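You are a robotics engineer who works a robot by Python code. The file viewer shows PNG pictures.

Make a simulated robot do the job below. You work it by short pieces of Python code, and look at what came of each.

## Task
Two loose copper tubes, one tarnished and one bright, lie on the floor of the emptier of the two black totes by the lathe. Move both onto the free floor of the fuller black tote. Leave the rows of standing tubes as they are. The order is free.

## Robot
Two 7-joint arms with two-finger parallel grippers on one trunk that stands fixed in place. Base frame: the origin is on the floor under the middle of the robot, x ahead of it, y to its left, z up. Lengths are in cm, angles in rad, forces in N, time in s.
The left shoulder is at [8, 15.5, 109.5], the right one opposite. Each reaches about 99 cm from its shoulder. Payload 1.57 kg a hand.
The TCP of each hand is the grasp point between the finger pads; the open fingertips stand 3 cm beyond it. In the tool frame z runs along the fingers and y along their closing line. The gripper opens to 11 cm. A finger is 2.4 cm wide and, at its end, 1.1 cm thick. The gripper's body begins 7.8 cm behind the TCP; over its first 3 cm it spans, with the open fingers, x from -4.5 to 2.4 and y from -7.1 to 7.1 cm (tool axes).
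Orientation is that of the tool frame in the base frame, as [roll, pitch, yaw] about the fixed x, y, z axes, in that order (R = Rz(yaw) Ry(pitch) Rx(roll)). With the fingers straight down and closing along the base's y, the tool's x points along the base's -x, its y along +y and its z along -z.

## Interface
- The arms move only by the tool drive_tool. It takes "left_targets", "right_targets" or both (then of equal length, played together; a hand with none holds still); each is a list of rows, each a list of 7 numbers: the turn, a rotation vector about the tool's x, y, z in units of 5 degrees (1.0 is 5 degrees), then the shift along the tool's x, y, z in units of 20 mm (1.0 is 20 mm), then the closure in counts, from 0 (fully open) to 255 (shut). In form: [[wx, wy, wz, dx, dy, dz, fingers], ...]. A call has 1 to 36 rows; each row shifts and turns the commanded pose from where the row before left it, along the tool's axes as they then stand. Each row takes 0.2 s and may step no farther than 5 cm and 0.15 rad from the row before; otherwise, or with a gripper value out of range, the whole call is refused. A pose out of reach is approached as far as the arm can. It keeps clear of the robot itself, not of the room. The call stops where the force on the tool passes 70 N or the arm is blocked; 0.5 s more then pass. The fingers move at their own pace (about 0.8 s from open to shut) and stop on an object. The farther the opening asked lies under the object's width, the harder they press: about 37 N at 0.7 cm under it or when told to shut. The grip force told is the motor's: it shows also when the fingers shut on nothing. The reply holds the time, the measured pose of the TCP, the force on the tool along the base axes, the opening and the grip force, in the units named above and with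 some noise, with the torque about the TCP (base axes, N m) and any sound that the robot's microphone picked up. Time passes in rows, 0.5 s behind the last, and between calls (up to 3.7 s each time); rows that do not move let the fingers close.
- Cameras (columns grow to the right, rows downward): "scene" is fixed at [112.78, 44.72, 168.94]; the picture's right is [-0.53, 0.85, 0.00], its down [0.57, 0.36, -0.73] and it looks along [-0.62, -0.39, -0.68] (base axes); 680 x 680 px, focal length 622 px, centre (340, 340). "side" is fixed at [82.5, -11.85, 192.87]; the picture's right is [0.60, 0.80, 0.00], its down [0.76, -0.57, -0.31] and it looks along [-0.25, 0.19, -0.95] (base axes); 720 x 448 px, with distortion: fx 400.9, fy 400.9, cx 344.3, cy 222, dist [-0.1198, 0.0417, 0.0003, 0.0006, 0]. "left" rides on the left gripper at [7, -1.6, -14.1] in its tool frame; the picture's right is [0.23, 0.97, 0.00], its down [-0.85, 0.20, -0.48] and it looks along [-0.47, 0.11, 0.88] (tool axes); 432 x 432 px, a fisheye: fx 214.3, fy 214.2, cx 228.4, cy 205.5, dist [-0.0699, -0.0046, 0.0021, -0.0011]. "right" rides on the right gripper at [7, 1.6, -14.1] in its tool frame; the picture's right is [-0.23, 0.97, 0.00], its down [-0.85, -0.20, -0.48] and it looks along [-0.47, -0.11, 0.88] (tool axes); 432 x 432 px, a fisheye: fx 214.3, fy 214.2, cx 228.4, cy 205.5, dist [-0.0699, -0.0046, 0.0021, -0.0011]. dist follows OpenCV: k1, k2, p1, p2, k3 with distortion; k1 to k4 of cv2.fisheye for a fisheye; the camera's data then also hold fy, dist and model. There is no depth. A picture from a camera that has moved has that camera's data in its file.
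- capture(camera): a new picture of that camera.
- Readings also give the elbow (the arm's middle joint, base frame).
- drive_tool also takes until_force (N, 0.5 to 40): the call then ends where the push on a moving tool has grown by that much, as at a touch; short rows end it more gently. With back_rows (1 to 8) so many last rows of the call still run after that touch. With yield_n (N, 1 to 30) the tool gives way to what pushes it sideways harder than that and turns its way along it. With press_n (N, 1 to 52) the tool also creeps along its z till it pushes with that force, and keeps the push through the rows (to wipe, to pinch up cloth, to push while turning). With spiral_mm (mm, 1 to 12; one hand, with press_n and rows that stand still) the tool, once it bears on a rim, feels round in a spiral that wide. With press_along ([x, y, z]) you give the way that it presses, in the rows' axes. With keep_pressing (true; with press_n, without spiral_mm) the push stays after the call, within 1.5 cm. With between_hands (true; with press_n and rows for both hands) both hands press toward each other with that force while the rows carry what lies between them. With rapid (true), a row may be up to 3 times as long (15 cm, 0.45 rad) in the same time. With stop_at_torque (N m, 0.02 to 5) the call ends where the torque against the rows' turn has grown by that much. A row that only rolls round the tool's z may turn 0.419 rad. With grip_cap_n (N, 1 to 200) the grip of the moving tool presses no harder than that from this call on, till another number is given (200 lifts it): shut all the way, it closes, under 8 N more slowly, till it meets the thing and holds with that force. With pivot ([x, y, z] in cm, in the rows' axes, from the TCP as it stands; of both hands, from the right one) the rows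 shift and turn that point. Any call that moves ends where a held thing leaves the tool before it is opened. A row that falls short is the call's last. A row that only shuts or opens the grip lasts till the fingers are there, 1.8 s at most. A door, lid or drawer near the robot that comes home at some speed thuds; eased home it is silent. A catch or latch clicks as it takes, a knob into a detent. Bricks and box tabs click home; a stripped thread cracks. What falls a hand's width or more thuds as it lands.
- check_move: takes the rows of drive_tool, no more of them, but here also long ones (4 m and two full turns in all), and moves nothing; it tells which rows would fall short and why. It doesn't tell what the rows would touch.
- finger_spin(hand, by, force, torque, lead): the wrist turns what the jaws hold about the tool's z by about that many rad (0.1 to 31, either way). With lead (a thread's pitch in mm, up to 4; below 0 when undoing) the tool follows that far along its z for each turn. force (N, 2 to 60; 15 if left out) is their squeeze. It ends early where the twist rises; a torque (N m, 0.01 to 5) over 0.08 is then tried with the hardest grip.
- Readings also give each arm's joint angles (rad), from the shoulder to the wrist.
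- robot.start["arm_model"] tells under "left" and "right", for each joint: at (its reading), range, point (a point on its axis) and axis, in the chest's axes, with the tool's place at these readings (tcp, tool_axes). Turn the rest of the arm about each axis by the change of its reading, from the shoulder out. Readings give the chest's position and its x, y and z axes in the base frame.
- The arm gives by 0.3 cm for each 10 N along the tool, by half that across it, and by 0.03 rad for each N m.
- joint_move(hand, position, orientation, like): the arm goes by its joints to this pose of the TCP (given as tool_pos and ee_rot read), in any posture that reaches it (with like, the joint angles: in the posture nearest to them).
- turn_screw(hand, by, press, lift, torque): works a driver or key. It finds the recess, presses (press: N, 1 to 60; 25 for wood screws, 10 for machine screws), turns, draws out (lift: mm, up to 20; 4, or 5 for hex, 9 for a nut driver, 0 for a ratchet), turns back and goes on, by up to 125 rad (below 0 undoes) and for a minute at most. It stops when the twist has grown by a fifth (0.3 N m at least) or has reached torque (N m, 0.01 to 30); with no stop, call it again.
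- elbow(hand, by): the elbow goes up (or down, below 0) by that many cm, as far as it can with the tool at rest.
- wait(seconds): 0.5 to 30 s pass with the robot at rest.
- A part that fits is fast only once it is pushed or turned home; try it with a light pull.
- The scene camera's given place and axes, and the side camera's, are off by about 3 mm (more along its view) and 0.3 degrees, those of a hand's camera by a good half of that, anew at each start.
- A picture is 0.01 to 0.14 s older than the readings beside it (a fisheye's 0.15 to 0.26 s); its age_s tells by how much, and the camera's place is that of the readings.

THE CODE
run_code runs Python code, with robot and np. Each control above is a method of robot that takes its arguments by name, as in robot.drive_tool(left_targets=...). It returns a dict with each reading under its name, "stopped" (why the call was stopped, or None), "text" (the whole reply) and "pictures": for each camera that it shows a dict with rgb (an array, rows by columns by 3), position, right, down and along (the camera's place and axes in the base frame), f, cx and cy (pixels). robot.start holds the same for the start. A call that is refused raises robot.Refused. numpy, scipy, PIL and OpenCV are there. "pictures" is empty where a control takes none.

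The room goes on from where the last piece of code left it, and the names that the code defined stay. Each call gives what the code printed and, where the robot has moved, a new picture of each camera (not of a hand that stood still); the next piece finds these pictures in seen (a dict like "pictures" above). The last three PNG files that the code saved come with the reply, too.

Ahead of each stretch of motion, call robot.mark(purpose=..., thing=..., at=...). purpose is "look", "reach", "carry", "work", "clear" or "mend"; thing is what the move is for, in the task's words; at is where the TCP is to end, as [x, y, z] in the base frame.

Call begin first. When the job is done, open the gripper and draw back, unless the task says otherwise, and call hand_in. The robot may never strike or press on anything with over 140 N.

Request:
begin()

```text
The code runs in /workdir/runs/start0.
time: 0.0
left_tool_pos: [55.62, 44.77, 118.48]
left_ee_rot: [-3.141, -0.002, -3.141]
left_contact_force: [0.9, 1.2, -0.4]
left_moment: [-0.02, 0.01, 0.01]
left_width: 10.99
left_gripper_force: 0.0
left_joint angles: [0.426, 0.372, -0.049, 1.236, -0.124, 1.461, -0.463]
left_elbow: [24.11, 28.65, 142.99]
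right_tool_pos: [51.26, -2.17, 123.54]
right_ee_rot: [3.141, -0.004, -3.141]
right_contact_force: [0.2, -0.5, -0.2]
right_moment: [0.01, 0.0, -0.01]
right_width: 11.0
right_gripper_force: 0.0
right_joint angles: [-0.428, 0.211, -0.007, 1.517, -0.147, 1.478, 0.438]
right_elbow: [18.87, -16.24, 147.31]
chest position: [8.38, 0.01, 109.5]
chest axes: [[1.0, 0.0, -0.0029], [0.0, 1.0, -0.0009], [0.0029, 0.0009, 1.0]]
at 0 s; pictures: scene, right, left, side
```

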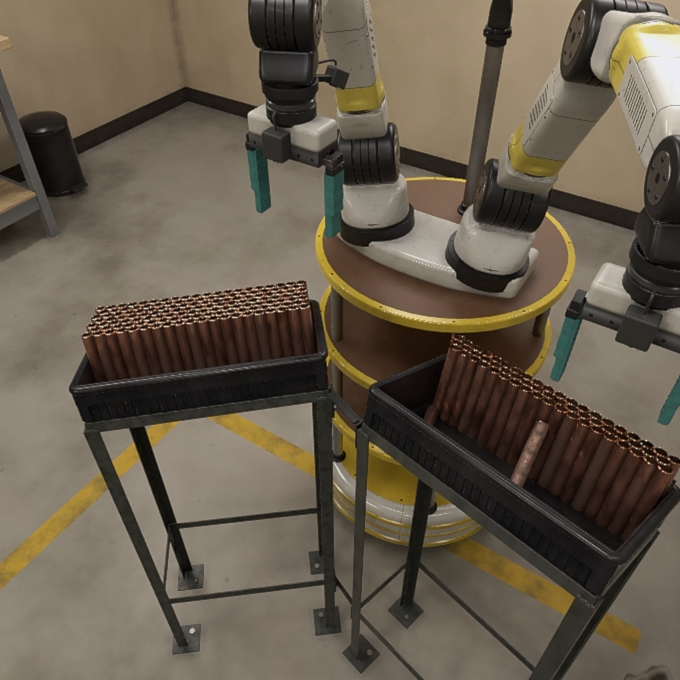

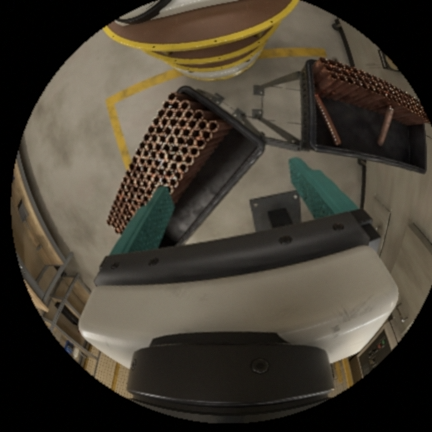

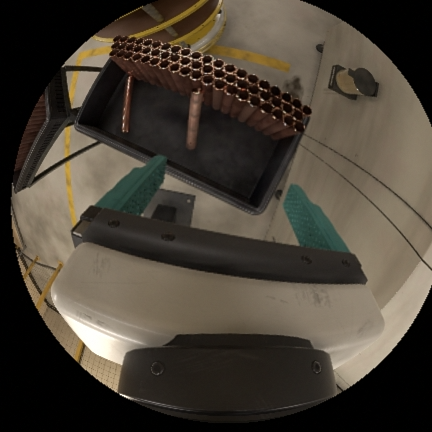

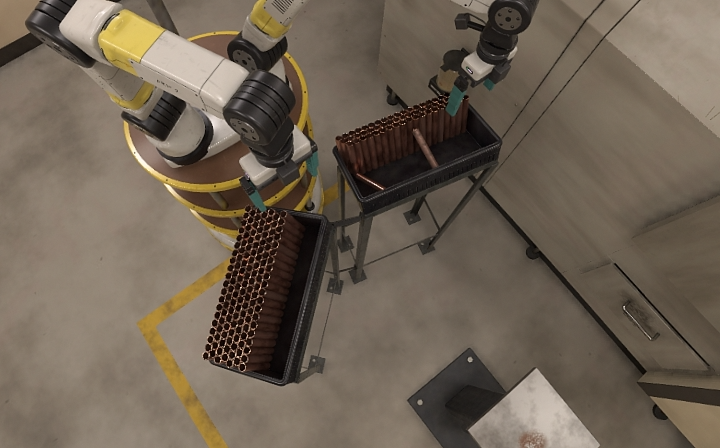

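```python
import cv2
from PIL import Image
P=robot.start['pictures']
for k,v in P.items():
    print(k,{a:(b if a!='rgb' else b.shape) for a,b in v.items()})
def crop(p,box,s,name):
    im=Image.fromarray(p['rgb']).crop(box)
    im=im.resize((int(im.width*s),int(im.height*s)),Image.BICUBIC)
    a=np.asarray(im).astype(float)/255
    a=(a**0.65*255).astype(np.uint8)
    Image.fromarray(a).save(name)
crop(P['scene'],(350,320,680,620),3,'a.png')
crop(P['side'],(320,80,520,230),5,'b.png')
crop(P['left'],(60,20,330,230),4,'c.png')
print(robot.start['arm_model'])
print(robot.start.keys())
```

```text
scene {'position': array([112.78,  44.72, 168.94]), 'right': array([-0.5337,  0.8457,  0.    ]), 'down': array([ 0.5737,  0.3621, -0.7347]), 'along': array([-0.6213, -0.3921, -0.6784]), 'f': 622.1, 'cx': 340.0, 'cy': 340.0, 'age_s': 0.119, 'rgb': (680, 680, 3)}
right {'position': array([ 44.27,  -0.41, 137.77]), 'right': array([ 2.278e-01,  9.737e-01, -8.000e-04]), 'down': array([ 0.8554, -0.1997,  0.4779]), 'along': array([ 0.4652, -0.1095, -0.8784]), 'f': 214.3, 'cx': 228.4, 'cy': 205.5, 'fy': 214.2, 'dist': array([-0.0699, -0.0046,  0.0021, -0.0011]), 'model': 'fisheye', 'age_s': 0.227, 'rgb': (432, 432, 3)}
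left {'position': array([ 48.53,  43.15, 132.56]), 'right': array([-0.2258,  0.9741, -0.0019]), 'down': array([0.8548, 0.199 , 0.4793]), 'along': array([ 0.4673,  0.1066, -0.8777]), 'f': 214.3, 'cx': 228.4, 'cy': 205.5, 'fy': 214.2, 'dist': array([-0.0699, -0.0046,  0.0021, -0.0011]), 'model': 'fisheye', 'age_s': 0.177, 'rgb': (432, 432, 3)}
side {'position': array([ 82.5 , -11.85, 192.87]), 'right': array([0.6008, 0.7994, 0.    ]), 'down': array([ 0.7592, -0.5706, -0.313 ]), 'along': array([-0.2502,  0.1881, -0.9497]), 'f': 400.9, 'cx': 344.3, 'cy': 222.0, 'fy': 400.9, 'dist': array([-0.1198,  0.0417,  0.0003,  0.0006,  0.    ]), 'model': 'radial', 'age_s': 0.127, 'rgb': (448, 720, 3)}
{'left': {'at': [0.42656, 0.37141, -0.04904, 1.23569, -0.12444, 1.46084, -0.46269], 'range': [[-2.25147, 2.25147], [-1.46608, 2.05949], [-2.56563, 2.56563], [0.03491, 2.56563], [-2.86234, 2.86234], [-2.00713, 2.00713], [-3.00197, 3.00197]], 'point': [[-0.28, 13.03, -14.76], [-0.32, 15.41, 0.05], [3.53, 18.89, 10.6], [15.72, 28.43, 33.6], [25.77, 33.98, 36.24], [46.82, 44.47, 33.76], [46.85, 44.48, 26.76]], 'axis': [[-0.0029, 0.1585, 0.9874], [-0.4133, 0.8989, -0.1455], [-0.3278, -0.2959, -0.8972], [-0.4545, 0.882, -0.1248], [-0.89, -0.4438, 0.1049], [-0.4464, 0.8948, -0.0014], [-0.0049, -0.0009, 1.0]], 'slides': [False, False, False, False, False, False, False], 'tcp': [46.94, 44.49, 9.46], 'tool_axes': [[-1.0, -0.0001, -0.0049], [-0.0001, 1.0, 0.0009], [0.0049, 0.0009, -1.0]]}, 'right': {'at': [-0.42691, 0.21101, -0.00716, 1.51669, -0.14591, 1.47864, 0.4379], 'range': [[-2.25147, 2.25147], [-1.46608, 2.05949], [-2.56563, 2.56563], [0.03491, 2.56563], [-2.86234, 2.86234], [-2.00713, 2.00713], [-3.00197, 3.00197]], 'point': [[-0.28, -13.19, -14.78], [-0.32, -15.59, 0.02], [1.89, -16.43, 11.55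], [10.48, -16.73, 37.9], [21.06, -12.4, 40.73], [42.4, -2.41, 38.67], [42.43, -2.4, 31.67]], 'axis': [[0.0029, 0.1602, -0.9871], [-0.4144, 0.8985, 0.1446], [0.1877, -0.071, 0.9796], [-0.4081, 0.9016, 0.1436], [0.9023, 0.4223, -0.0871], [-0.424, 0.9057, -0.0012], [0.0049, 0.001, -1.0]], 'slides': [False, False, False, False, False, False, False], 'tcp': [42.52, -2.39, 14.37], 'tool_axes': [[-1.0, 0.0, -0.0049], [0.0, 1.0, 0.001], [0.0049, 0.001, -1.0]]}}
dict_keys(['stopped', 'text', 'time', 'left_tool_pos', 'left_ee_rot', 'left_contact_force', 'left_moment', 'left_width', 'left_gripper_force', 'left_joint angles', 'left_elbow', 'right_tool_pos', 'right_ee_rot', 'right_contact_force', 'right_moment', 'right_width', 'right_gripper_force', 'right_joint angles', 'right_elbow', 'chest position', 'chest axes', 'pictures', 'arm_model'])
at 0 s; pictures: a.png, b.png, c.png
```

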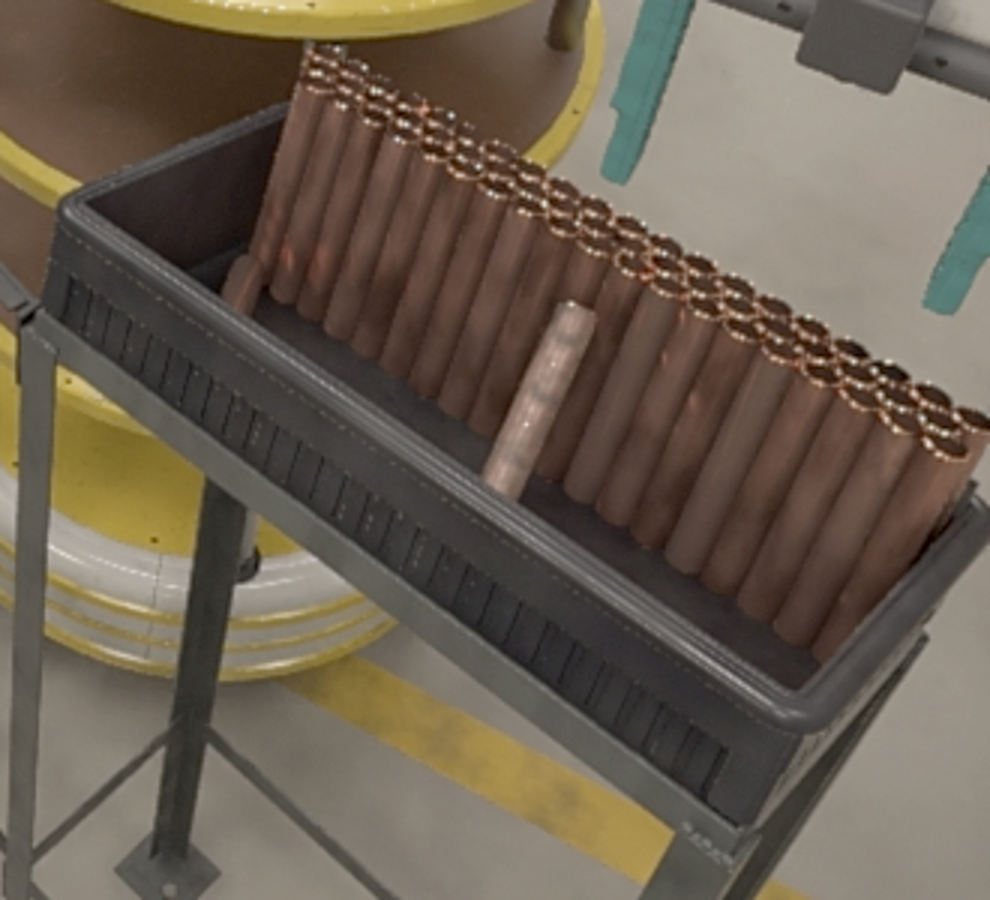

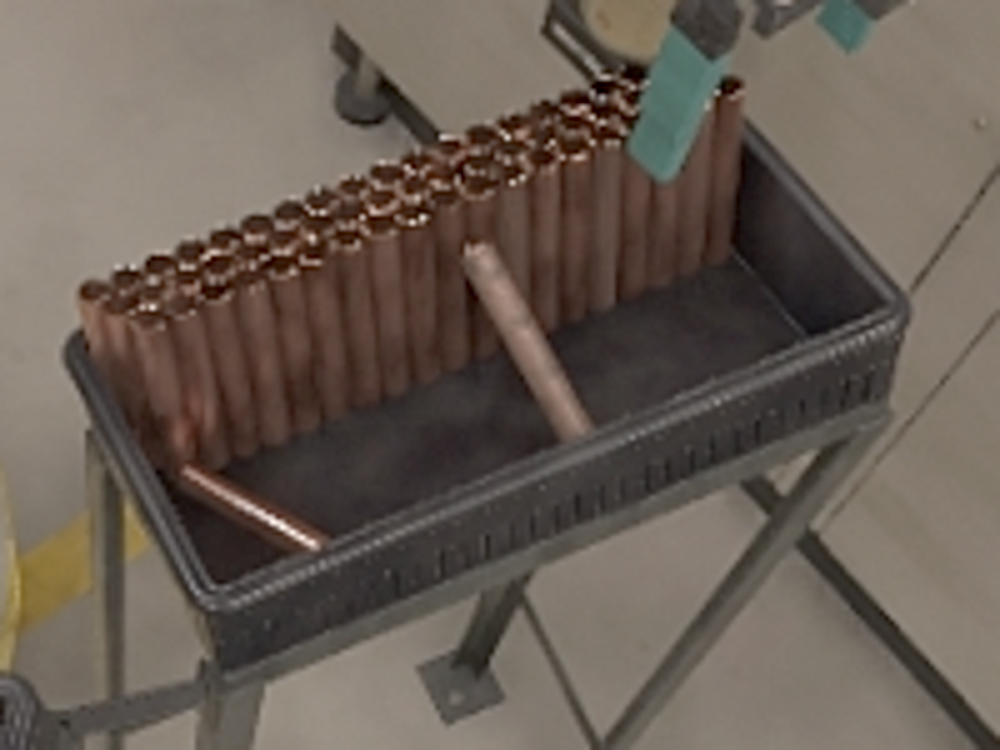

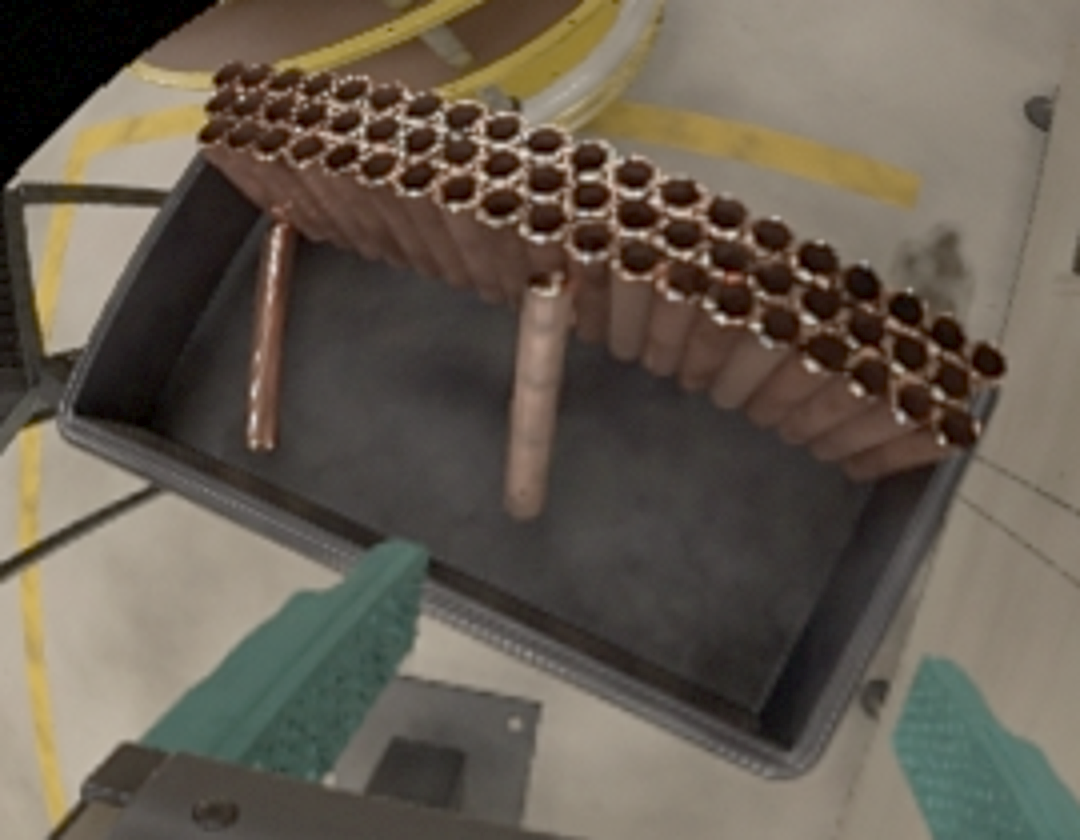

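```python
def avg(cam,n=8):
    ps=[robot.capture(camera=cam) for _ in range(n)]
    ps=[p['pictures'][cam] for p in ps]
    q=dict(ps[-1]); q['rgb']=np.mean([p['rgb'].astype(float) for p in ps],0).astype(np.uint8)
    for k in ['position','right','down','along']:
        q[k]=np.mean([p[k] for p in ps],0)
    return q
A={c:avg(c) for c in ['scene','side','left','right']}
def ray(p,u,v):
    K=np.array([[p['f'],0,p['cx']],[0,p.get('fy',p['f']),p['cy']],[0,0,1]],float)
    pt=np.array([[[u,v]]],float)
    m=p.get('model')
    if m=='fisheye': x,y=cv2.fisheye.undistortPoints(pt,K,np.array(p['dist'],float)).ravel()
    elif m=='radial': x,y=cv2.undistortPoints(pt,K,np.array(p['dist'],float)).ravel()
    else: x,y=(u-p['cx'])/p['f'],(v-p['cy'])/p['f']
    d=x*np.array(p['right'])+y*np.array(p['down'])+np.array(p['along'])
    return np.array(p['position'],float),d/np.linalg.norm(d)
def proj(p,X):
    X=np.atleast_2d(np.array(X,float))-p['position']
    C=np.stack([X@p['right'],X@p['down'],X@p['along']],1)
    K=np.array([[p['f'],0,p['cx']],[0,p.get('fy',p['f']),p['cy']],[0,0,1]],float)
    m=p.get('model')
    if m=='fisheye': o=cv2.fisheye.projectPoints(C.reshape(-1,1,3),np.zeros(3),np.zeros(3),K,np.array(p['dist'],float))[0]
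    else: o=cv2.projectPoints(C.reshape(-1,1,3),np.zeros(3),np.zeros(3),K,np.array(p['dist'],float) if m else np.zeros(5))[0]
    return o.reshape(-1,2)
def tri(obs):
    M=np.zeros((3,3));b=np.zeros(3);rs=[]
    for p,u,v in obs:
        o,d=ray(p,u,v);Q=np.eye(3)-np.outer(d,d);M+=Q;b+=Q@o;rs.append((o,Q))
    X=np.linalg.solve(M,b)
    return X.round(2),[round(float(np.linalg.norm(Q@(X-o))),2) for o,Q in rs]
def atz(p,u,v,z):
    o,d=ray(p,u,v);return (o+d*(z-o[2])/d[2]).round(2)
from PIL import ImageDraw
def crop(p,box,s,name,pts=None,g=0.65,lines=None):
    im=Image.fromarray(p['rgb']).crop(box)
    im=im.resize((int(im.width*s),int(im.height*s)),Image.BICUBIC)
    a=np.asarray(im).astype(float)/255
    im=Image.fromarray((a**g*255).astype(np.uint8))
    d=ImageDraw.Draw(im)
    if pts is not None:
        for u,v in proj(p,pts):
            x,y=(u-box[0])*s,(v-box[1])*s
            d.ellipse([x-3,y-3,x+3,y+3],outline=(0,255,0))
    if lines is not None:
        for a,b in lines:
            q=proj(p,np.linspace(a,b,20)); q=(q-np.array(box[:2]))*s
            d.line([tuple(t) for t in q],fill=(0,255,255))
    im.save(name)
crop(A['scene'],(55,260,355,450),3.5,'a.png')
crop(A['side'],(190,190,350,400),5,'b.png')
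crop(A['right'],(90,40,432,260),3.5,'c.png')
print(robot.capture(camera='side')['text'])
```

```text
taken
at 0 s; pictures: a.png, b.png, c.png
```

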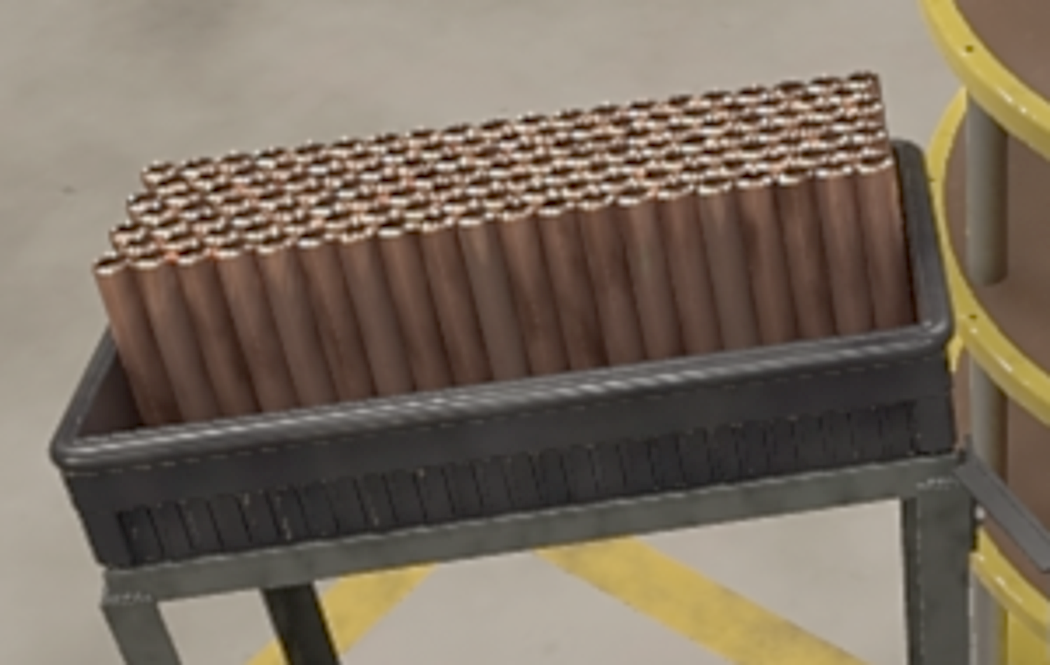

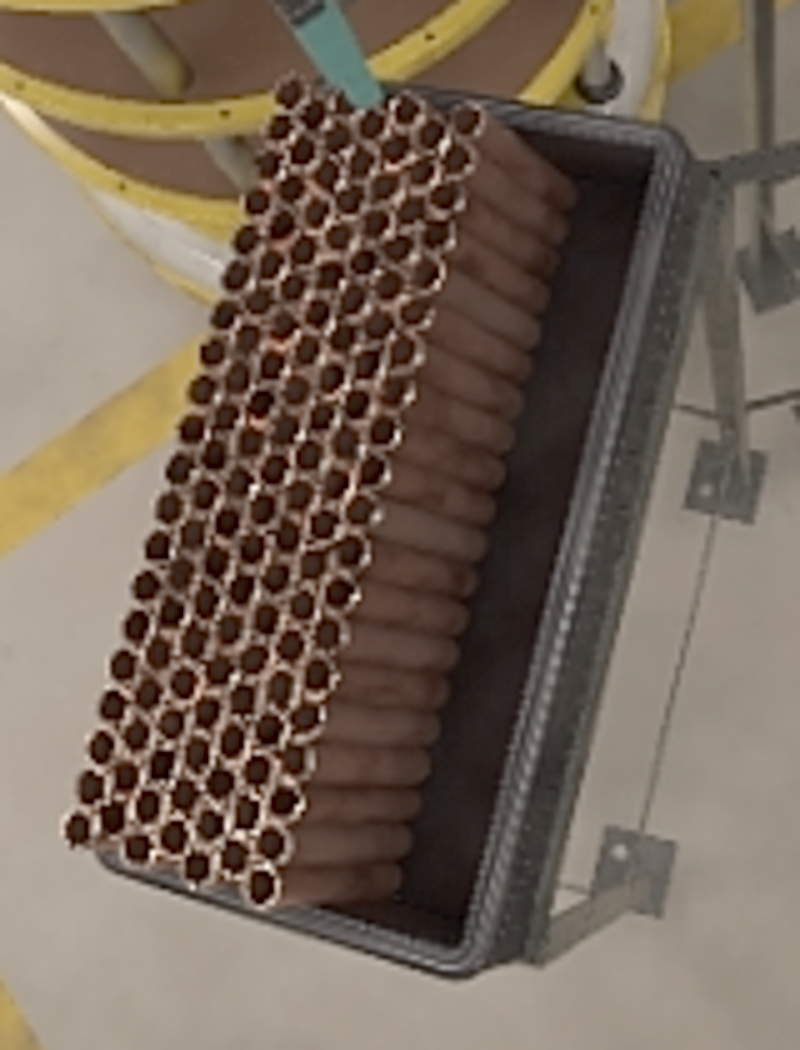

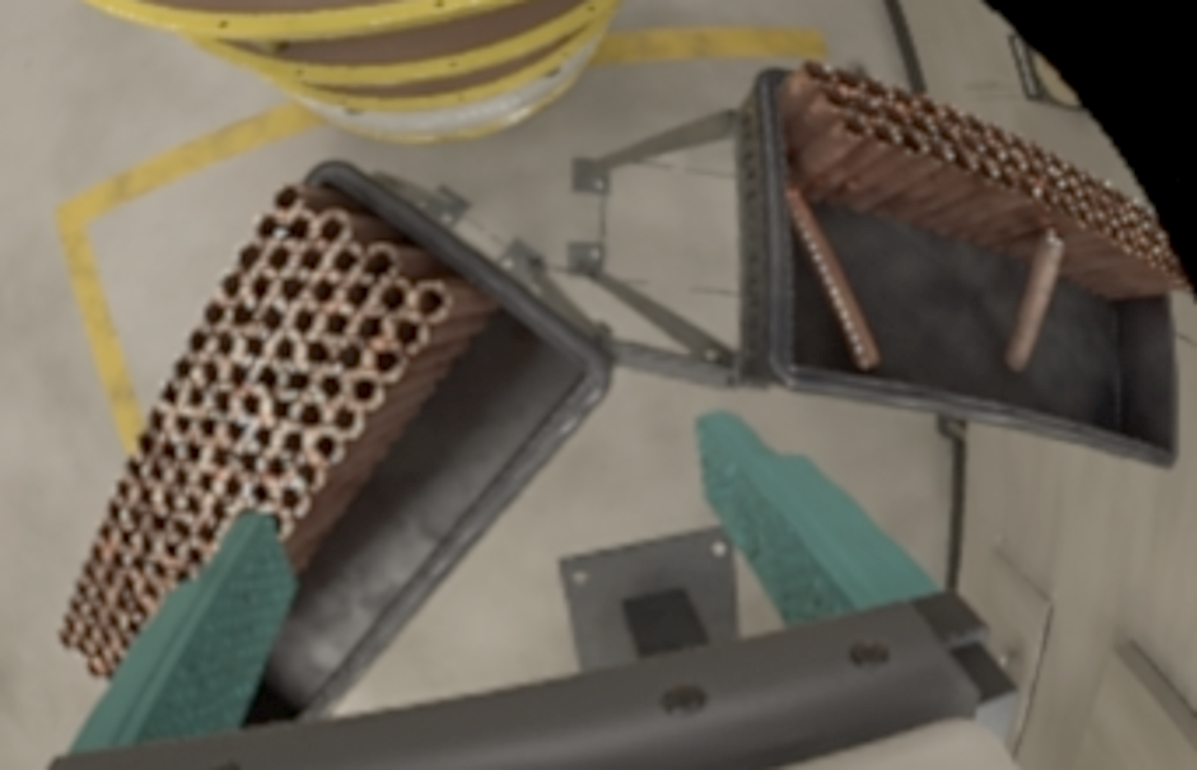

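```python
sc=lambda x,y:(A['scene'],350+x/3,320+y/3)
sd=lambda x,y:(A['side'],320+x/5,80+y/5)
lf=lambda x,y:(A['left'],60+x/4,20+y/4)
sc2=lambda x,y:(A['scene'],55+x/3.5,260+y/3.5)
sd2=lambda x,y:(A['side'],190+x/5,190+y/5)
rt=lambda x,y:(A['right'],90+x/3.5,40+y/3.5)
print('A rim front right',tri([sc(68,205),sd(215,597),lf(70,420),rt(785,372)]))
print('A rim front left',tri([sc(792,712),sd(900,305),lf(790,762),rt(1168,458)]))
print('A rim back right',tri([sd(75,345),rt(768,78)]))
print('A front row first top',tri([sc(315,87),sd(148,320),lf(213,130),rt(842,128)]))
print('A front row last top',tri([sc(945,443),sd(731,88),lf(958,428)]))
print('A back row first top',tri([sd(93,290),lf(228,73),rt(812,70)]))
print('tarn top',tri([sc(578,308),sd(477,250),lf(547,283),rt(1052,238)]))
print('tarn bottom',tri([lf(524,512),rt(1016,366)]))
print('bright back',tri([sc(250,262),sd(185,472),lf(281,222),rt(793,192)]))
print('bright front',tri([lf(261,447),rt(870,364)]))
print('A floor corner left back',tri([sd(735,255),lf(868,482),rt(1116,300)]))
print('A floor corner left front',tri([lf(755,712),rt(1118,425)]))
print('B rim front left',tri([sc2(940,335),sd2(672,135),rt(598,362)]))
print('B rim front right',tri([sc2(62,452),sd2(470,965)]))
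print('B rim back left',tri([sc2(908,148),rt(328,170)]))
print('B front row first top',tri([sc2(875,162),sd2(467,120),rt(430,300)]))
print('B front row last top',tri([sc2(112,265),sd2(262,886)]))
print('B back row first top',tri([sc2(862,78),sd2(290,92),rt(288,198)]))
print('B back row last top',tri([sc2(158,168),sd2(77,829),rt(66,636)]))
```

```text
A rim front right (array([55.66, 14.28, 98.92]), [0.36, 0.2, 0.2, 0.17])
A rim front left (array([ 65.24,  52.3 , 101.07]), [0.18, 0.45, 0.27, 0.44])
A rim back right (array([37.85, 18.53, 94.08]), [0.07, 0.07])
A front row first top (array([41.27, 20.91, 99.17]), [0.67, 0.04, 0.13, 0.6])
A front row last top (array([ 49.6 ,  54.5 , 101.64]), [0.35, 0.23, 0.25])
A back row first top (array([37.77, 19.88, 98.26]), [0.1, 0.02, 0.11])
tarn top (array([48.06, 38.09, 98.56]), [0.57, 0.19, 0.24, 0.36])
tarn bottom (array([59.35, 38.09, 92.24]), [0.1, 0.1])
bright back (array([45.57, 20.6 , 88.89]), [0.37, 0.45, 0.2, 0.22])
bright front (array([57.95, 23.41, 92.33]), [0.06, 0.06])
A floor corner left back (array([54.4 , 54.51, 90.64]), [0.3, 0.32, 0.22])
A floor corner left front (array([65.7 , 51.36, 94.15]), [0.61, 0.61])
B rim front left (array([53.45,  3.74, 98.78]), [0.36, 0.26, 0.14])
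B rim front right (array([ 79.29, -26.66,  96.88]), [0.5, 0.5])
B rim back left (array([39.13, -7.94, 95.15]), [0.44, 0.44])
B front row first top (array([ 47.77,  -3.95, 101.74]), [0.57, 0.45, 0.18])
B front row last top (array([ 71.04, -31.9 ,  99.32]), [0.54, 0.54])
B back row first top (array([40.41, -9.97, 99.56]), [0.59, 0.51, 0.27])
B back row last top (array([ 63.52, -37.88,  96.97]), [0.63, 0.69, 0.49])
at 0 s; pictures: none, as the robot has not moved
```

```python
from scipy.spatial.transform import Rotation as Rot
def pose(r,h): return np.array(r[h+'_tool_pos'],float),Rot.from_euler('xyz',r[h+'_ee_rot']).as_matrix()
def boxl(p,R,lo,hi):
    import itertools
    c=[np.array(t) for t in itertools.product(*zip(lo,hi))]
    L=[]
    for i in range(8):
        for j in range(i):
            if np.sum(c[i]!=c[j])==1: L.append((p+R@c[i],p+R@c[j]))
    return L
for h,box,s,n in [('right',(225,40,375,250),5,'a.png'),('left',(535,220,680,440),5,'b.png')]:
    p,R=pose(robot.start,h)
    L=boxl(p,R,[-4.5,-7.1,-10.8],[2.4,7.1,-7.8])+boxl(p,R,[-1.2,5.5,0],[1.2,6.6,3])+boxl(p,R,[-1.2,-6.6,0],[1.2,-5.5,3])
    crop(A['scene'],box,s,n,lines=L)
crop(A['side'],(430,0,550,130),7,'c.png')
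```

```text
at 0 s; pictures: a.png, b.png, c.png
```

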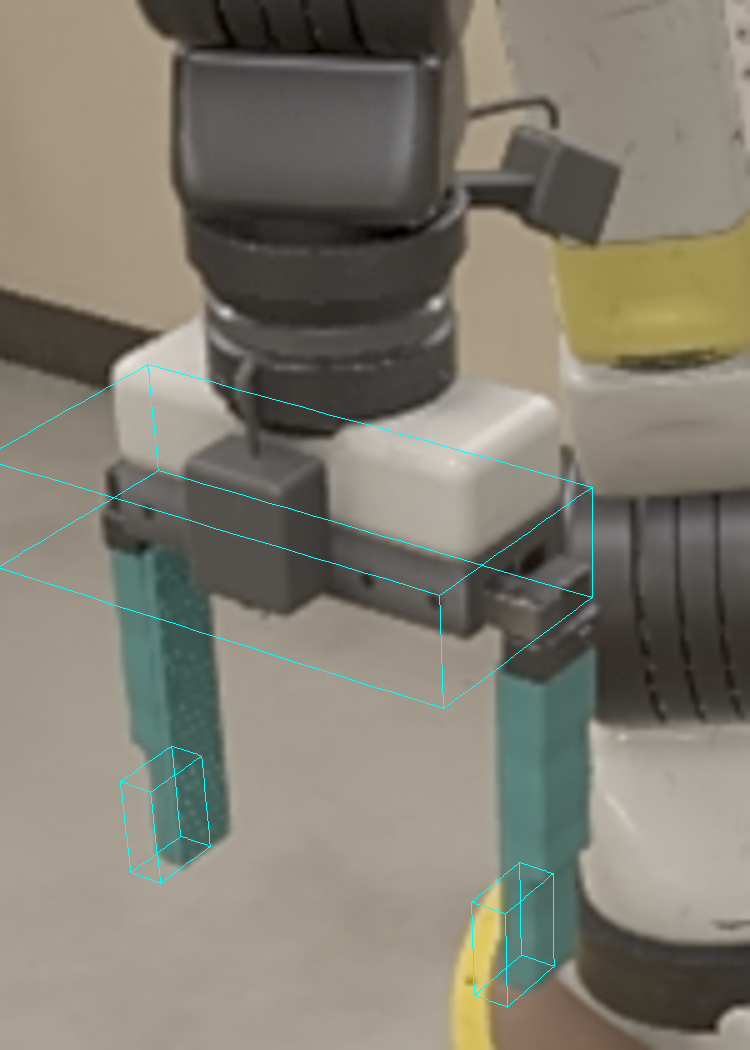

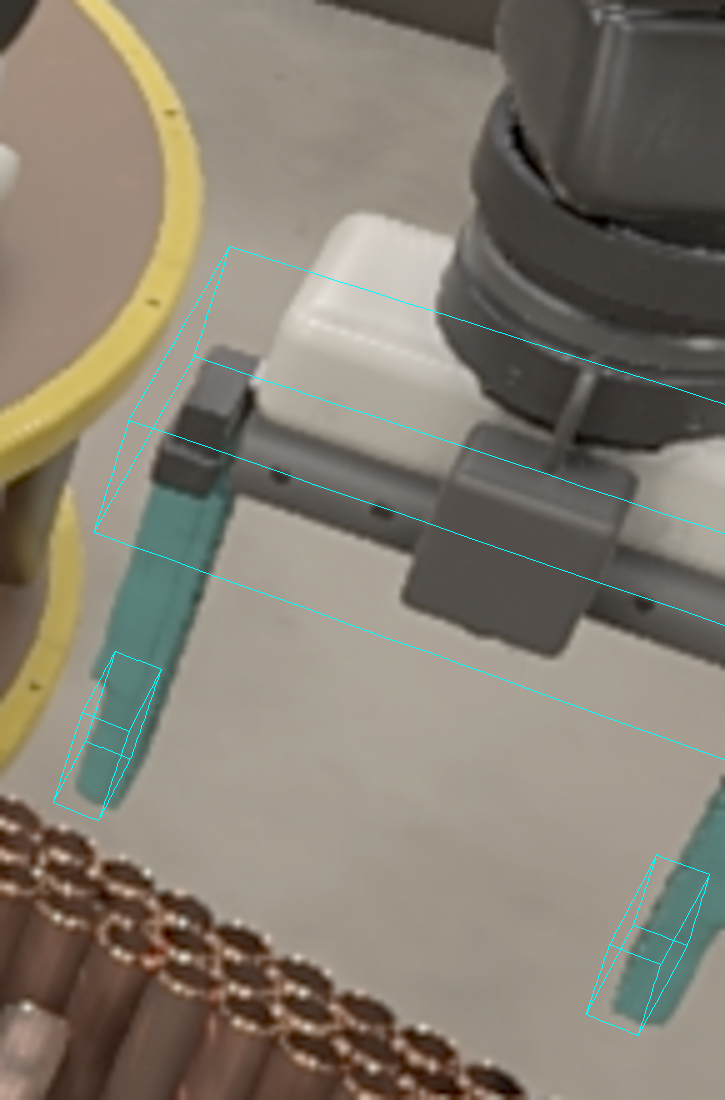

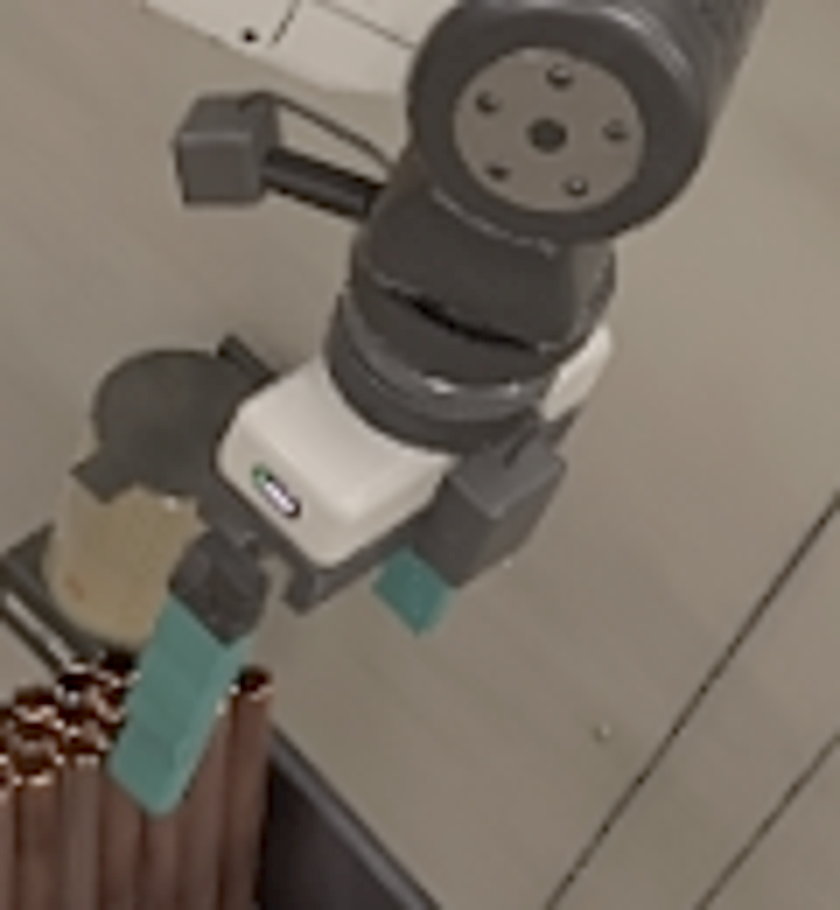

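```python
from scipy.optimize import least_squares
cams=['scene','side','left','right']
def adj(p,d):
    q=dict(p);R=Rot.from_rotvec(d[3:]).as_matrix()
    q['position']=np.array(p['position'])+d[:3]
    for k in ['right','down','along']: q[k]=R@np.array(p[k])
    return q
def nm(o): return ([c for c in cams if A[c] is o[0]][0],o[1],o[2])
# lattice obs: (tote,i (along u),j (rows back), obs)
lat=[]
fr=[(213,130),(243,135),(272,140),(305,148),(342,157),(378,165),(416,177),(458,188),(500,203),(545,218),(591,238),(638,257),(684,278),(733,300),(781,323),(825,350),(870,375),(915,403),(958,428)]
for i,t in enumerate(fr): lat.append((0,i,0,nm(lf(*t))))
bk=[(228,73),(257,75),(287,78),(318,83),(351,88),(387,95),(424,104),(462,114),(502,126),(545,139),(590,155),(635,172),(680,191),(726,212),(772,234),(817,256),(862,281),(905,306),(946,332),(987,358)]
for i,t in enumerate(bk): lat.append((0,i-1,2,nm(lf(*t))))
for i,t in zip([0,1,2,3,4,5,6,7,8,9,10,11,12,13,14,18],[(148,320),(183,306),(216,292),(249,279),(282,265),(314,252),(347,238),(381,225),(413,213),(447,198),(479,184),(511,171),(543,158),(575,146),(607,134),(731,88)]): lat.append((0,i,0,nm(sd(*t))))
lat.append((0,-1,2,nm(sd(93,290))))
for i,t in zip([0,1,2,3,4,5,6,7,8,9,10,11,12,13,14,15,16,17,18],[(315,85),(343,99),(373,115),(404,132),(435,149),(466,167),(498,186),(531,204),(564,224),(598,243),(633,264),(669,285),(705,306),(743,327),(782,349),(822,372),(861,395),(903,419),(945,443)]): lat.append((0,i,0,nm(sc(*t))))
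lat.append((0,0,0,nm(rt(842,128))));lat.append((0,-1,2,nm(rt(812,70))))
fb=[(467,120),(457,157),(447,195),(437,233),(426,272),(416,311),(405,350),(394,390),(384,430),(373,470),(363,510),(352,551),(341,592),(330,634),(319,675),(307,717),(296,759),(285,801),(273,843),(262,886)]
for i,t in enumerate(fb): lat.append((1,-i,0,nm(sd2(*t))))
bb=[(290,92),(279,128),(268,164),(257,201),(246,238),(236,275),(224,313),(213,351),(202,389),(191,428),(180,467),(169,506),(158,546),(146,585),(135,625),(124,666),(112,706),(101,747),(89,788),(77,829)]
for i,t in enumerate(bb): lat.append((1,-i,6,nm(sd2(*t))))
for i,t in zip([0,1,2,3,4,5,6,7,8,9,10,11,12,13,14,15,16,17,18,19],[(875,161),(834,166),(794,172),(754,177),(715,183),(675,189),(636,195),(596,200),(556,206),(516,212),(476,217),(436,223),(396,229),(356,234),(315,240),(275,246),(234,252),(194,257),(153,262),(112,267)]): lat.append((1,-i,0,nm(sc2(*t))))
lat.append((1,0,6,nm(sc2(862,78))));lat.append((1,-19,6,nm(sc2(158,169))))
for i,t in enumerate([(430,300),(408,329),(387,358),(365,388),(344,417),(324,446),(306,474),(289,500)]): lat.append((1,-i,0,nm(rt(*t))))
for i,t in enumerate([(288,198),(268,227),(249,256),(231,285),(214,313),(198,341),(183,368),(170,393)]): lat.append((1,-i,6,nm(rt(*t))))
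lat.append((1,-19,6,nm(rt(66,636))))
free=[[sc(68,205),sd(215,597),lf(70,420),rt(785,372)],[sc(792,712),sd(900,305),lf(790,762),rt(1168,458)],[sc(578,308),sd(477,250),lf(547,283),rt(1052,238)],[sc2(940,335),sd2(672,135),rt(598,362)]]
F0=[tri(f)[0] for f in free];free=[[nm(o) for o in f] for f in free]
pl,Rl=pose(robot.start,'left');pr,Rr=pose(robot.start,'right')
fixed=[(pr+Rr@[0,-5.5,3],('scene',225+207/5,40+853/5)),(pr+Rr@[0,6.5,3],('scene',225+555/5,40+976/5)),
       (pl+Rl@[-1.1,-6,3],('scene',535+97/5,220+803/5)),(pl+Rl@[-1.1,6,3],('scene',535+637/5,220+1020/5)),
       (pl+Rl@[0,-6.5,3],('side',430+135/7,793/7))]
def unpack(x):
    C={c:adj(A[c],x[6*i:6*i+6]) for i,c in enumerate(cams)}
    T=[(x[24+6*t:27+6*t],Rot.from_euler('xyz',x[27+6*t:30+6*t]).as_matrix()) for t in range(2)]
    return C,T,x[36],x[37],x[38:].reshape(-1,3)
def res(x):
    C,T,pu,pf,F=unpack(x);r=[]
    for t,i,j,(c,u,v) in lat: r+=list((proj(C[c],T[t][0]+T[t][1]@[-j*pf,i*pu,0])[0]-[u,v])/0.7)
    for X,f in zip(F,free):
        for c,u,v in f: r+=list((proj(C[c],X)[0]-[u,v])/1.5)
    for X,(c,u,v) in fixed: r+=list((proj(C[c],X)[0]-[u,v])/1.2)
    for i,c in enumerate(cams):
        k=1 if i<2 else 0.55
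        r+=list(x[6*i:6*i+3]/(0.3*k))+list(x[6*i+3:6*i+6]/(0.0052*k))
    return np.array(r)
x0=np.r_[np.zeros(24),41.27,20.91,99.17,0.05,-0.26,-0.23,47.77,-3.95,101.74,0.06,-0.2,0.69,1.92,1.66,np.ravel(F0)]
S=least_squares(res,x0,loss='soft_l1',x_scale='jac')
np.set_printoptions(precision=3,suppress=True,linewidth=150)
print(S.x[:24].reshape(4,6));print(S.x[24:36].reshape(2,6),S.x[36:38]);print(np.sqrt(np.mean(S.fun**2)),S.fun[-34:-24])
C,T,pu,pf,F=unpack(S.x);dcam={c:S.x[6*i:6*i+6] for i,c in enumerate(cams)}
A0=A;A=C
def loc(t,X): return ((np.array(X)-T[t][0])@T[t][1]).round(2)
def glo(t,X): return T[t][0]+np.array(X)@T[t][1].T
for n,t,o in [('A rim front right',0,[sc(68,205),sd(215,597),lf(70,420),rt(785,372)]),('A rim front left',0,[sc(792,712),sd(900,305),lf(790,762),rt(1168,458)]),('A rim back right',0,[sd(75,345),rt(768,78)]),
 ('tarn top',0,[sc(578,308),sd(477,250),lf(547,283),rt(1052,238)]),('tarn bottom',0,[lf(524,512),rt(1016,366)]),('bright back',0,[sc(250,262),sd(185,472),lf(281,222),rt(793,192)]),('bright front',0,[lf(261,447),rt(870,364)]),
 ('A floor lb',0,[sd(735,255),lf(868,482),rt(1116,300)]),('A floor lf',0,[lf(755,712),rt(1118,425)]),('B rim fl',1,[sc2(940,335),sd2(672,135),rt(598,362)]),('B rim fr',1,[sc2(62,452),sd2(470,965)]),('B rim bl',1,[sc2(908,148),rt(328,170)])]:
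    X,e=tri(o);print(n,X,e,loc(t,X))
print(T)
```

```text
[[-0.04  -0.126  0.102  0.001 -0.005  0.006]
 [-0.071  0.114 -0.421  0.     0.001  0.001]
 [ 0.04   0.138  0.075  0.    -0.    -0.   ]
 [-0.108 -0.078  0.274 -0.001  0.002  0.001]]
[[ 41.229  20.908  99.192   0.069  -0.271  -0.263]
 [ 47.878  -4.182 101.379   0.071  -0.238   0.684]] [1.923 1.67 ]
0.42704503044544356 [ 0.291 -0.185 -0.673 -0.365  0.916  0.052 -0.245 -0.497  0.693 -0.331]
A rim front right [55.75 14.17 98.68] [0.26, 0.1, 0.21, 0.08] [15.06 -3.05 -4.51]
A rim front left [ 65.24  52.24 101.03] [0.25, 0.49, 0.03, 0.22] [14.98 36.26 -4.76]
A rim back right [37.54 18.73 93.52] [0.12, 0.12] [-4.4  -3.38 -4.44]
tarn top [48.06 38.02 98.38] [0.05, 0.05, 0.1, 0.08] [ 1.85 18.16 -2.62]
tarn bottom [59.33 38.24 92.19] [0.0, 0.0] [ 10.63  20.69 -11.67]
bright back [45.58 20.5  88.55] [0.21, 0.2, 0.19, 0.34] [  1.31  -0.05 -11.43]
bright front [57.94 23.49 92.22] [0.03, 0.03] [ 13.04   6.07 -11.3 ]
A floor lb [54.31 54.58 90.64] [0.35, 0.14, 0.29] [  1.45  35.19 -11.73]
A floor lf [65.67 51.51 94.19] [0.71, 0.71] [ 13.74  35.2  -11.46]
B rim fl [53.54  3.58 98.42] [0.16, 0.15, 0.09] [ 8.33  2.07 -5.23]
B rim fr [ 79.59 -26.75  96.59] [0.02, 0.02] [  8.89 -37.94  -4.4 ]
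B rim bl [38.96 -8.62 94.05] [0.08, 0.08] [-11.17   1.85  -4.97]
[(array([41.229, 20.908, 99.192]), array([[ 0.93 ,  0.242, -0.275],
       [-0.251,  0.968,  0.003],
       [ 0.267,  0.067,  0.961]])), (array([ 47.878,  -4.182, 101.379]), array([[ 0.753, -0.643, -0.137],
       [ 0.614,  0.762, -0.204],
       [ 0.236,  0.069,  0.969]]))]
at 0 s; pictures: none, as the robot has not moved
```

```python
def rect(t,x0,x1,y0,y1,z):
    c=[glo(t,p) for p in [[x0,y0,z],[x1,y0,z],[x1,y1,z],[x0,y1,z]]]
    return [(c[i],c[(i+1)%4]) for i in range(4)]
def cyl(p,a,b,r):
    a=np.array(a,float);b=np.array(b,float);d=(b-a)/np.linalg.norm(b-a)
    n=np.cross(d,a-p['position']);n/=np.linalg.norm(n);m=np.cross(d,n)
    L=[(a+r*n,b+r*n),(a-r*n,b-r*n)]
    th=np.linspace(0,2*np.pi,13)
    for e in (a,b):
        c=[e+r*(np.cos(t)*n+np.sin(t)*m) for t in th];L+=[(c[i],c[i+1]) for i in range(12)]
    return L
br=[np.array([45.58,20.5,88.55]),np.array([57.94,23.49,92.22])];ta=[np.array([48.06,38.02,98.38]),np.array([59.33,38.24,92.19])]
LA=rect(0,0.95,14,-2.3,35.4,-12.1)+rect(0,-4.4,15,-3.2,36.3,-4.5)
LB=rect(1,0.95,7.3,-36.9,1.0,-12.4)+rect(1,-11.1,8.4,-37.8,1.9,-4.9)
p=A['left'];crop(p,(60,20,330,230),4,'a.png',lines=LA+cyl(p,*br,0.75)+cyl(p,*ta,0.95))
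p=A['right'];crop(p,(90,40,432,260),3.5,'b.png',lines=LA+LB+cyl(p,*br,0.75)+cyl(p,*ta,0.95))
p=A['side'];crop(p,(190,80,520,400),3.5,'c.png',lines=LA+LB+cyl(p,*br,0.75)+cyl(p,*ta,0.95))
```

```text
at 0 s; pictures: a.png, b.png, c.png
```

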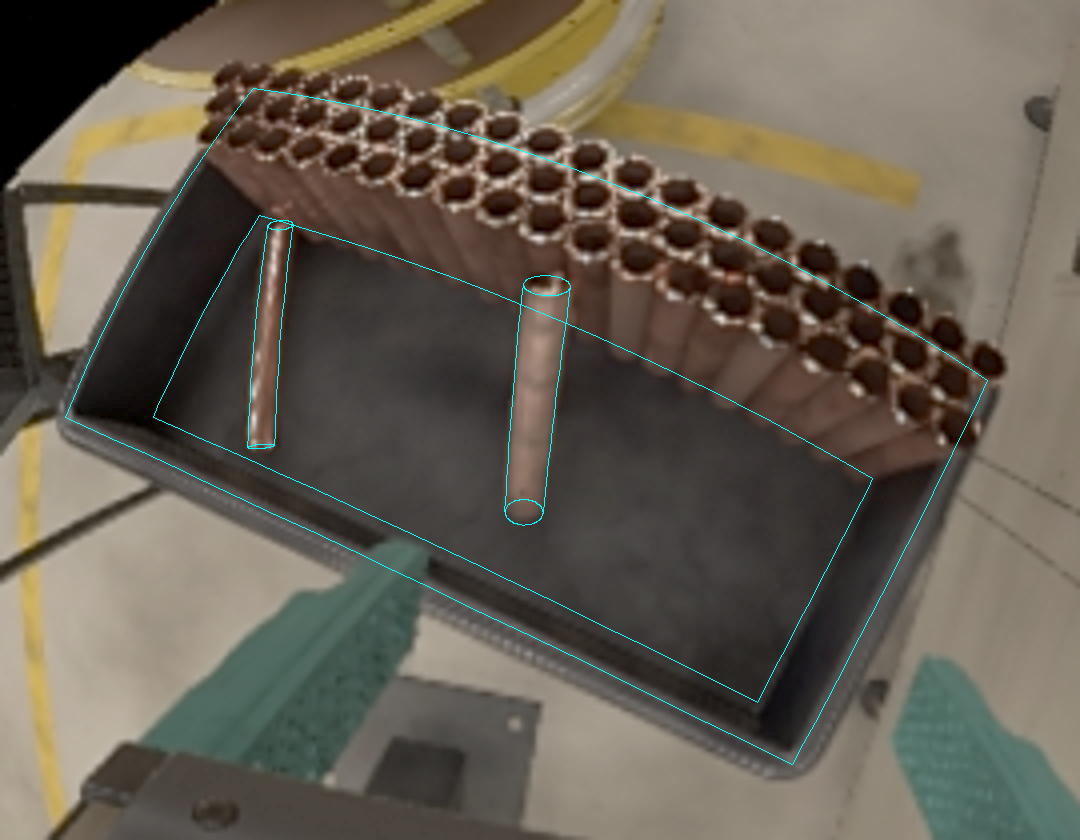

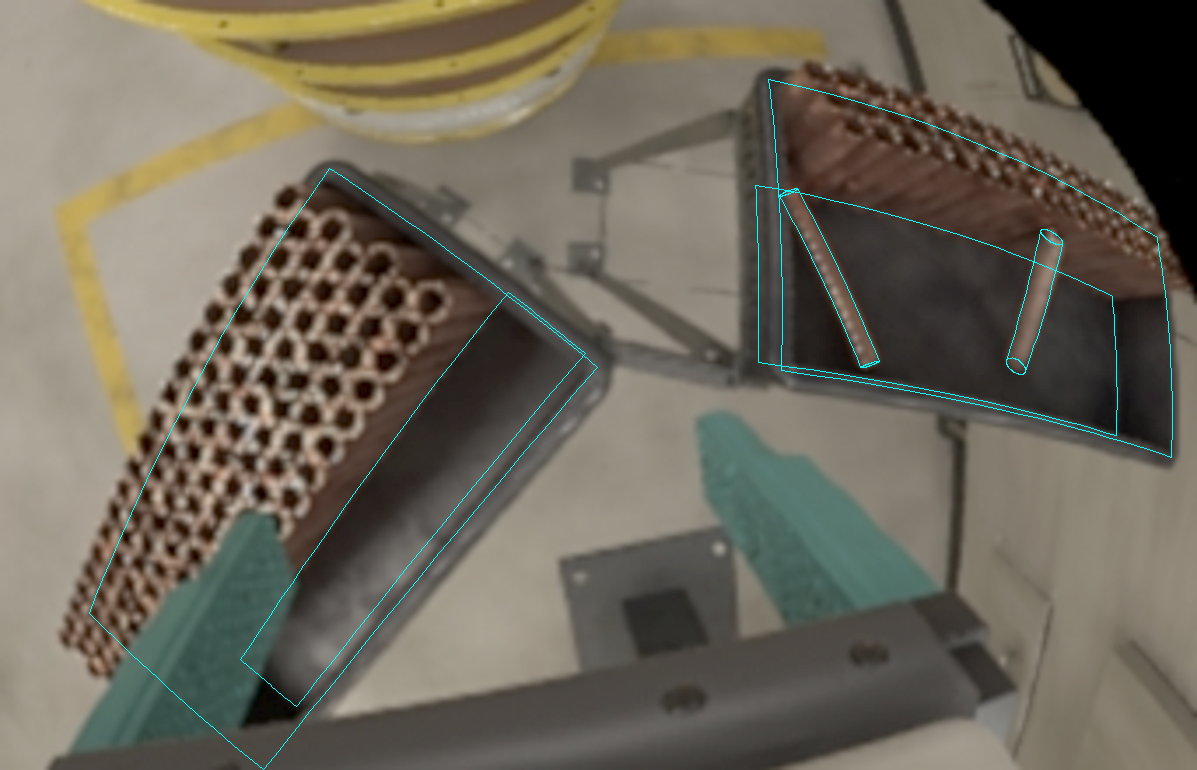

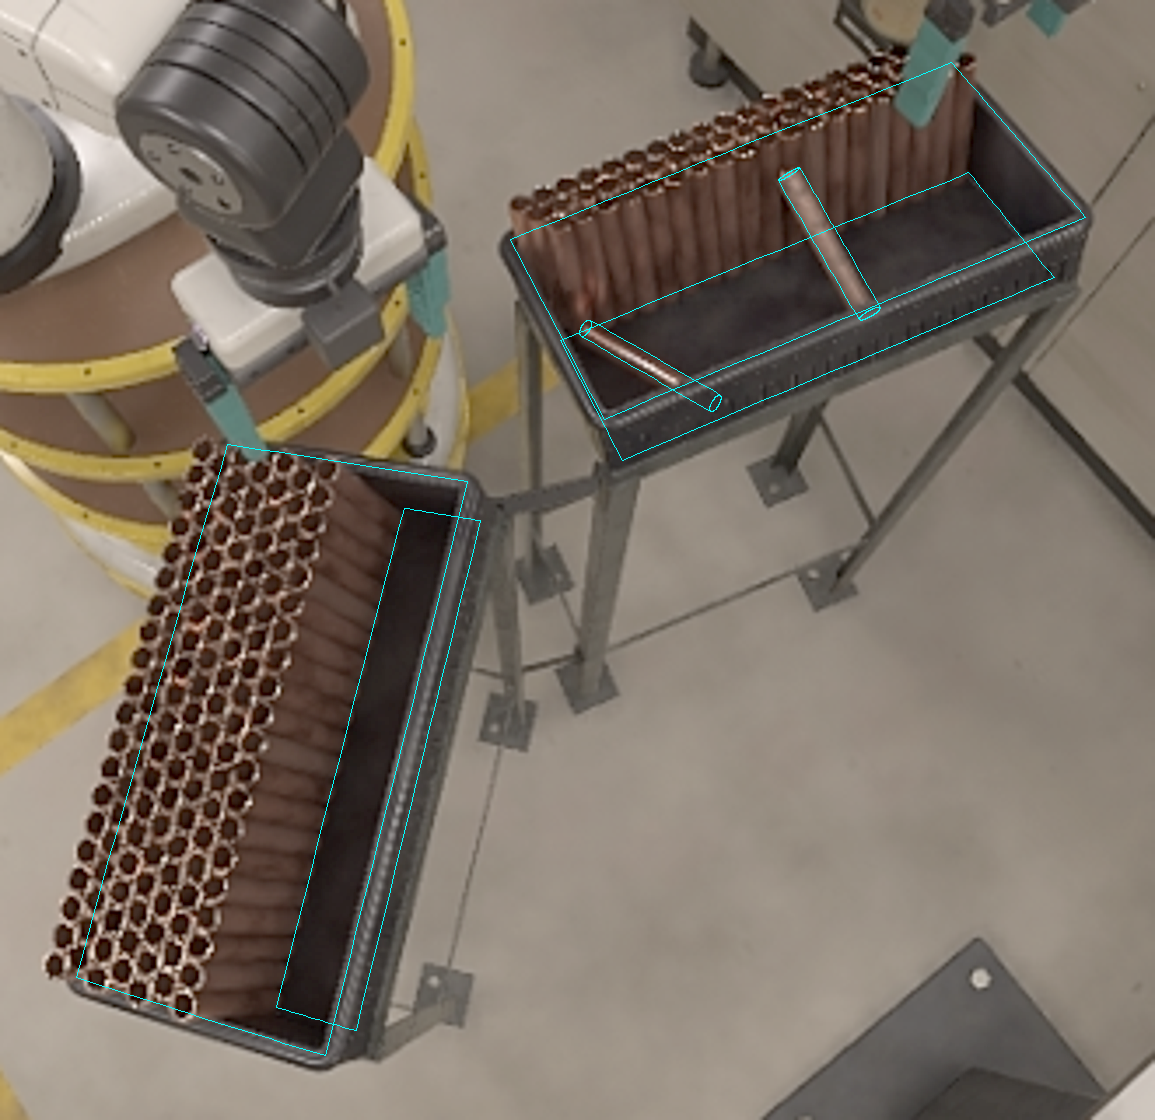

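```python
def grl(p,R,w=11):
    h=w/2
    L=boxl(p,R,[-2.4,-5.6,-9.9],[2.4,5.6,-8.3])
    for s in (1,-1):
        L+=boxl(p,R,[-1.2,s*h,0],[1.2,s*(h+1.1),3])+boxl(p,R,[-1.3,s*h,-6.8],[1.3,s*(h+1.5),0])
    return L
crop(A['scene'],(235,90,360,245),7,'a.png',lines=grl(pr,Rr))
crop(A['side'],(230,120,330,220),10,'b.png',lines=grl(pr,Rr))
crop(A['side'],(435,40,525,125),10,'c.png',lines=grl(pl,Rl))
```

```text
at 0 s; pictures: a.png, b.png, c.png
```

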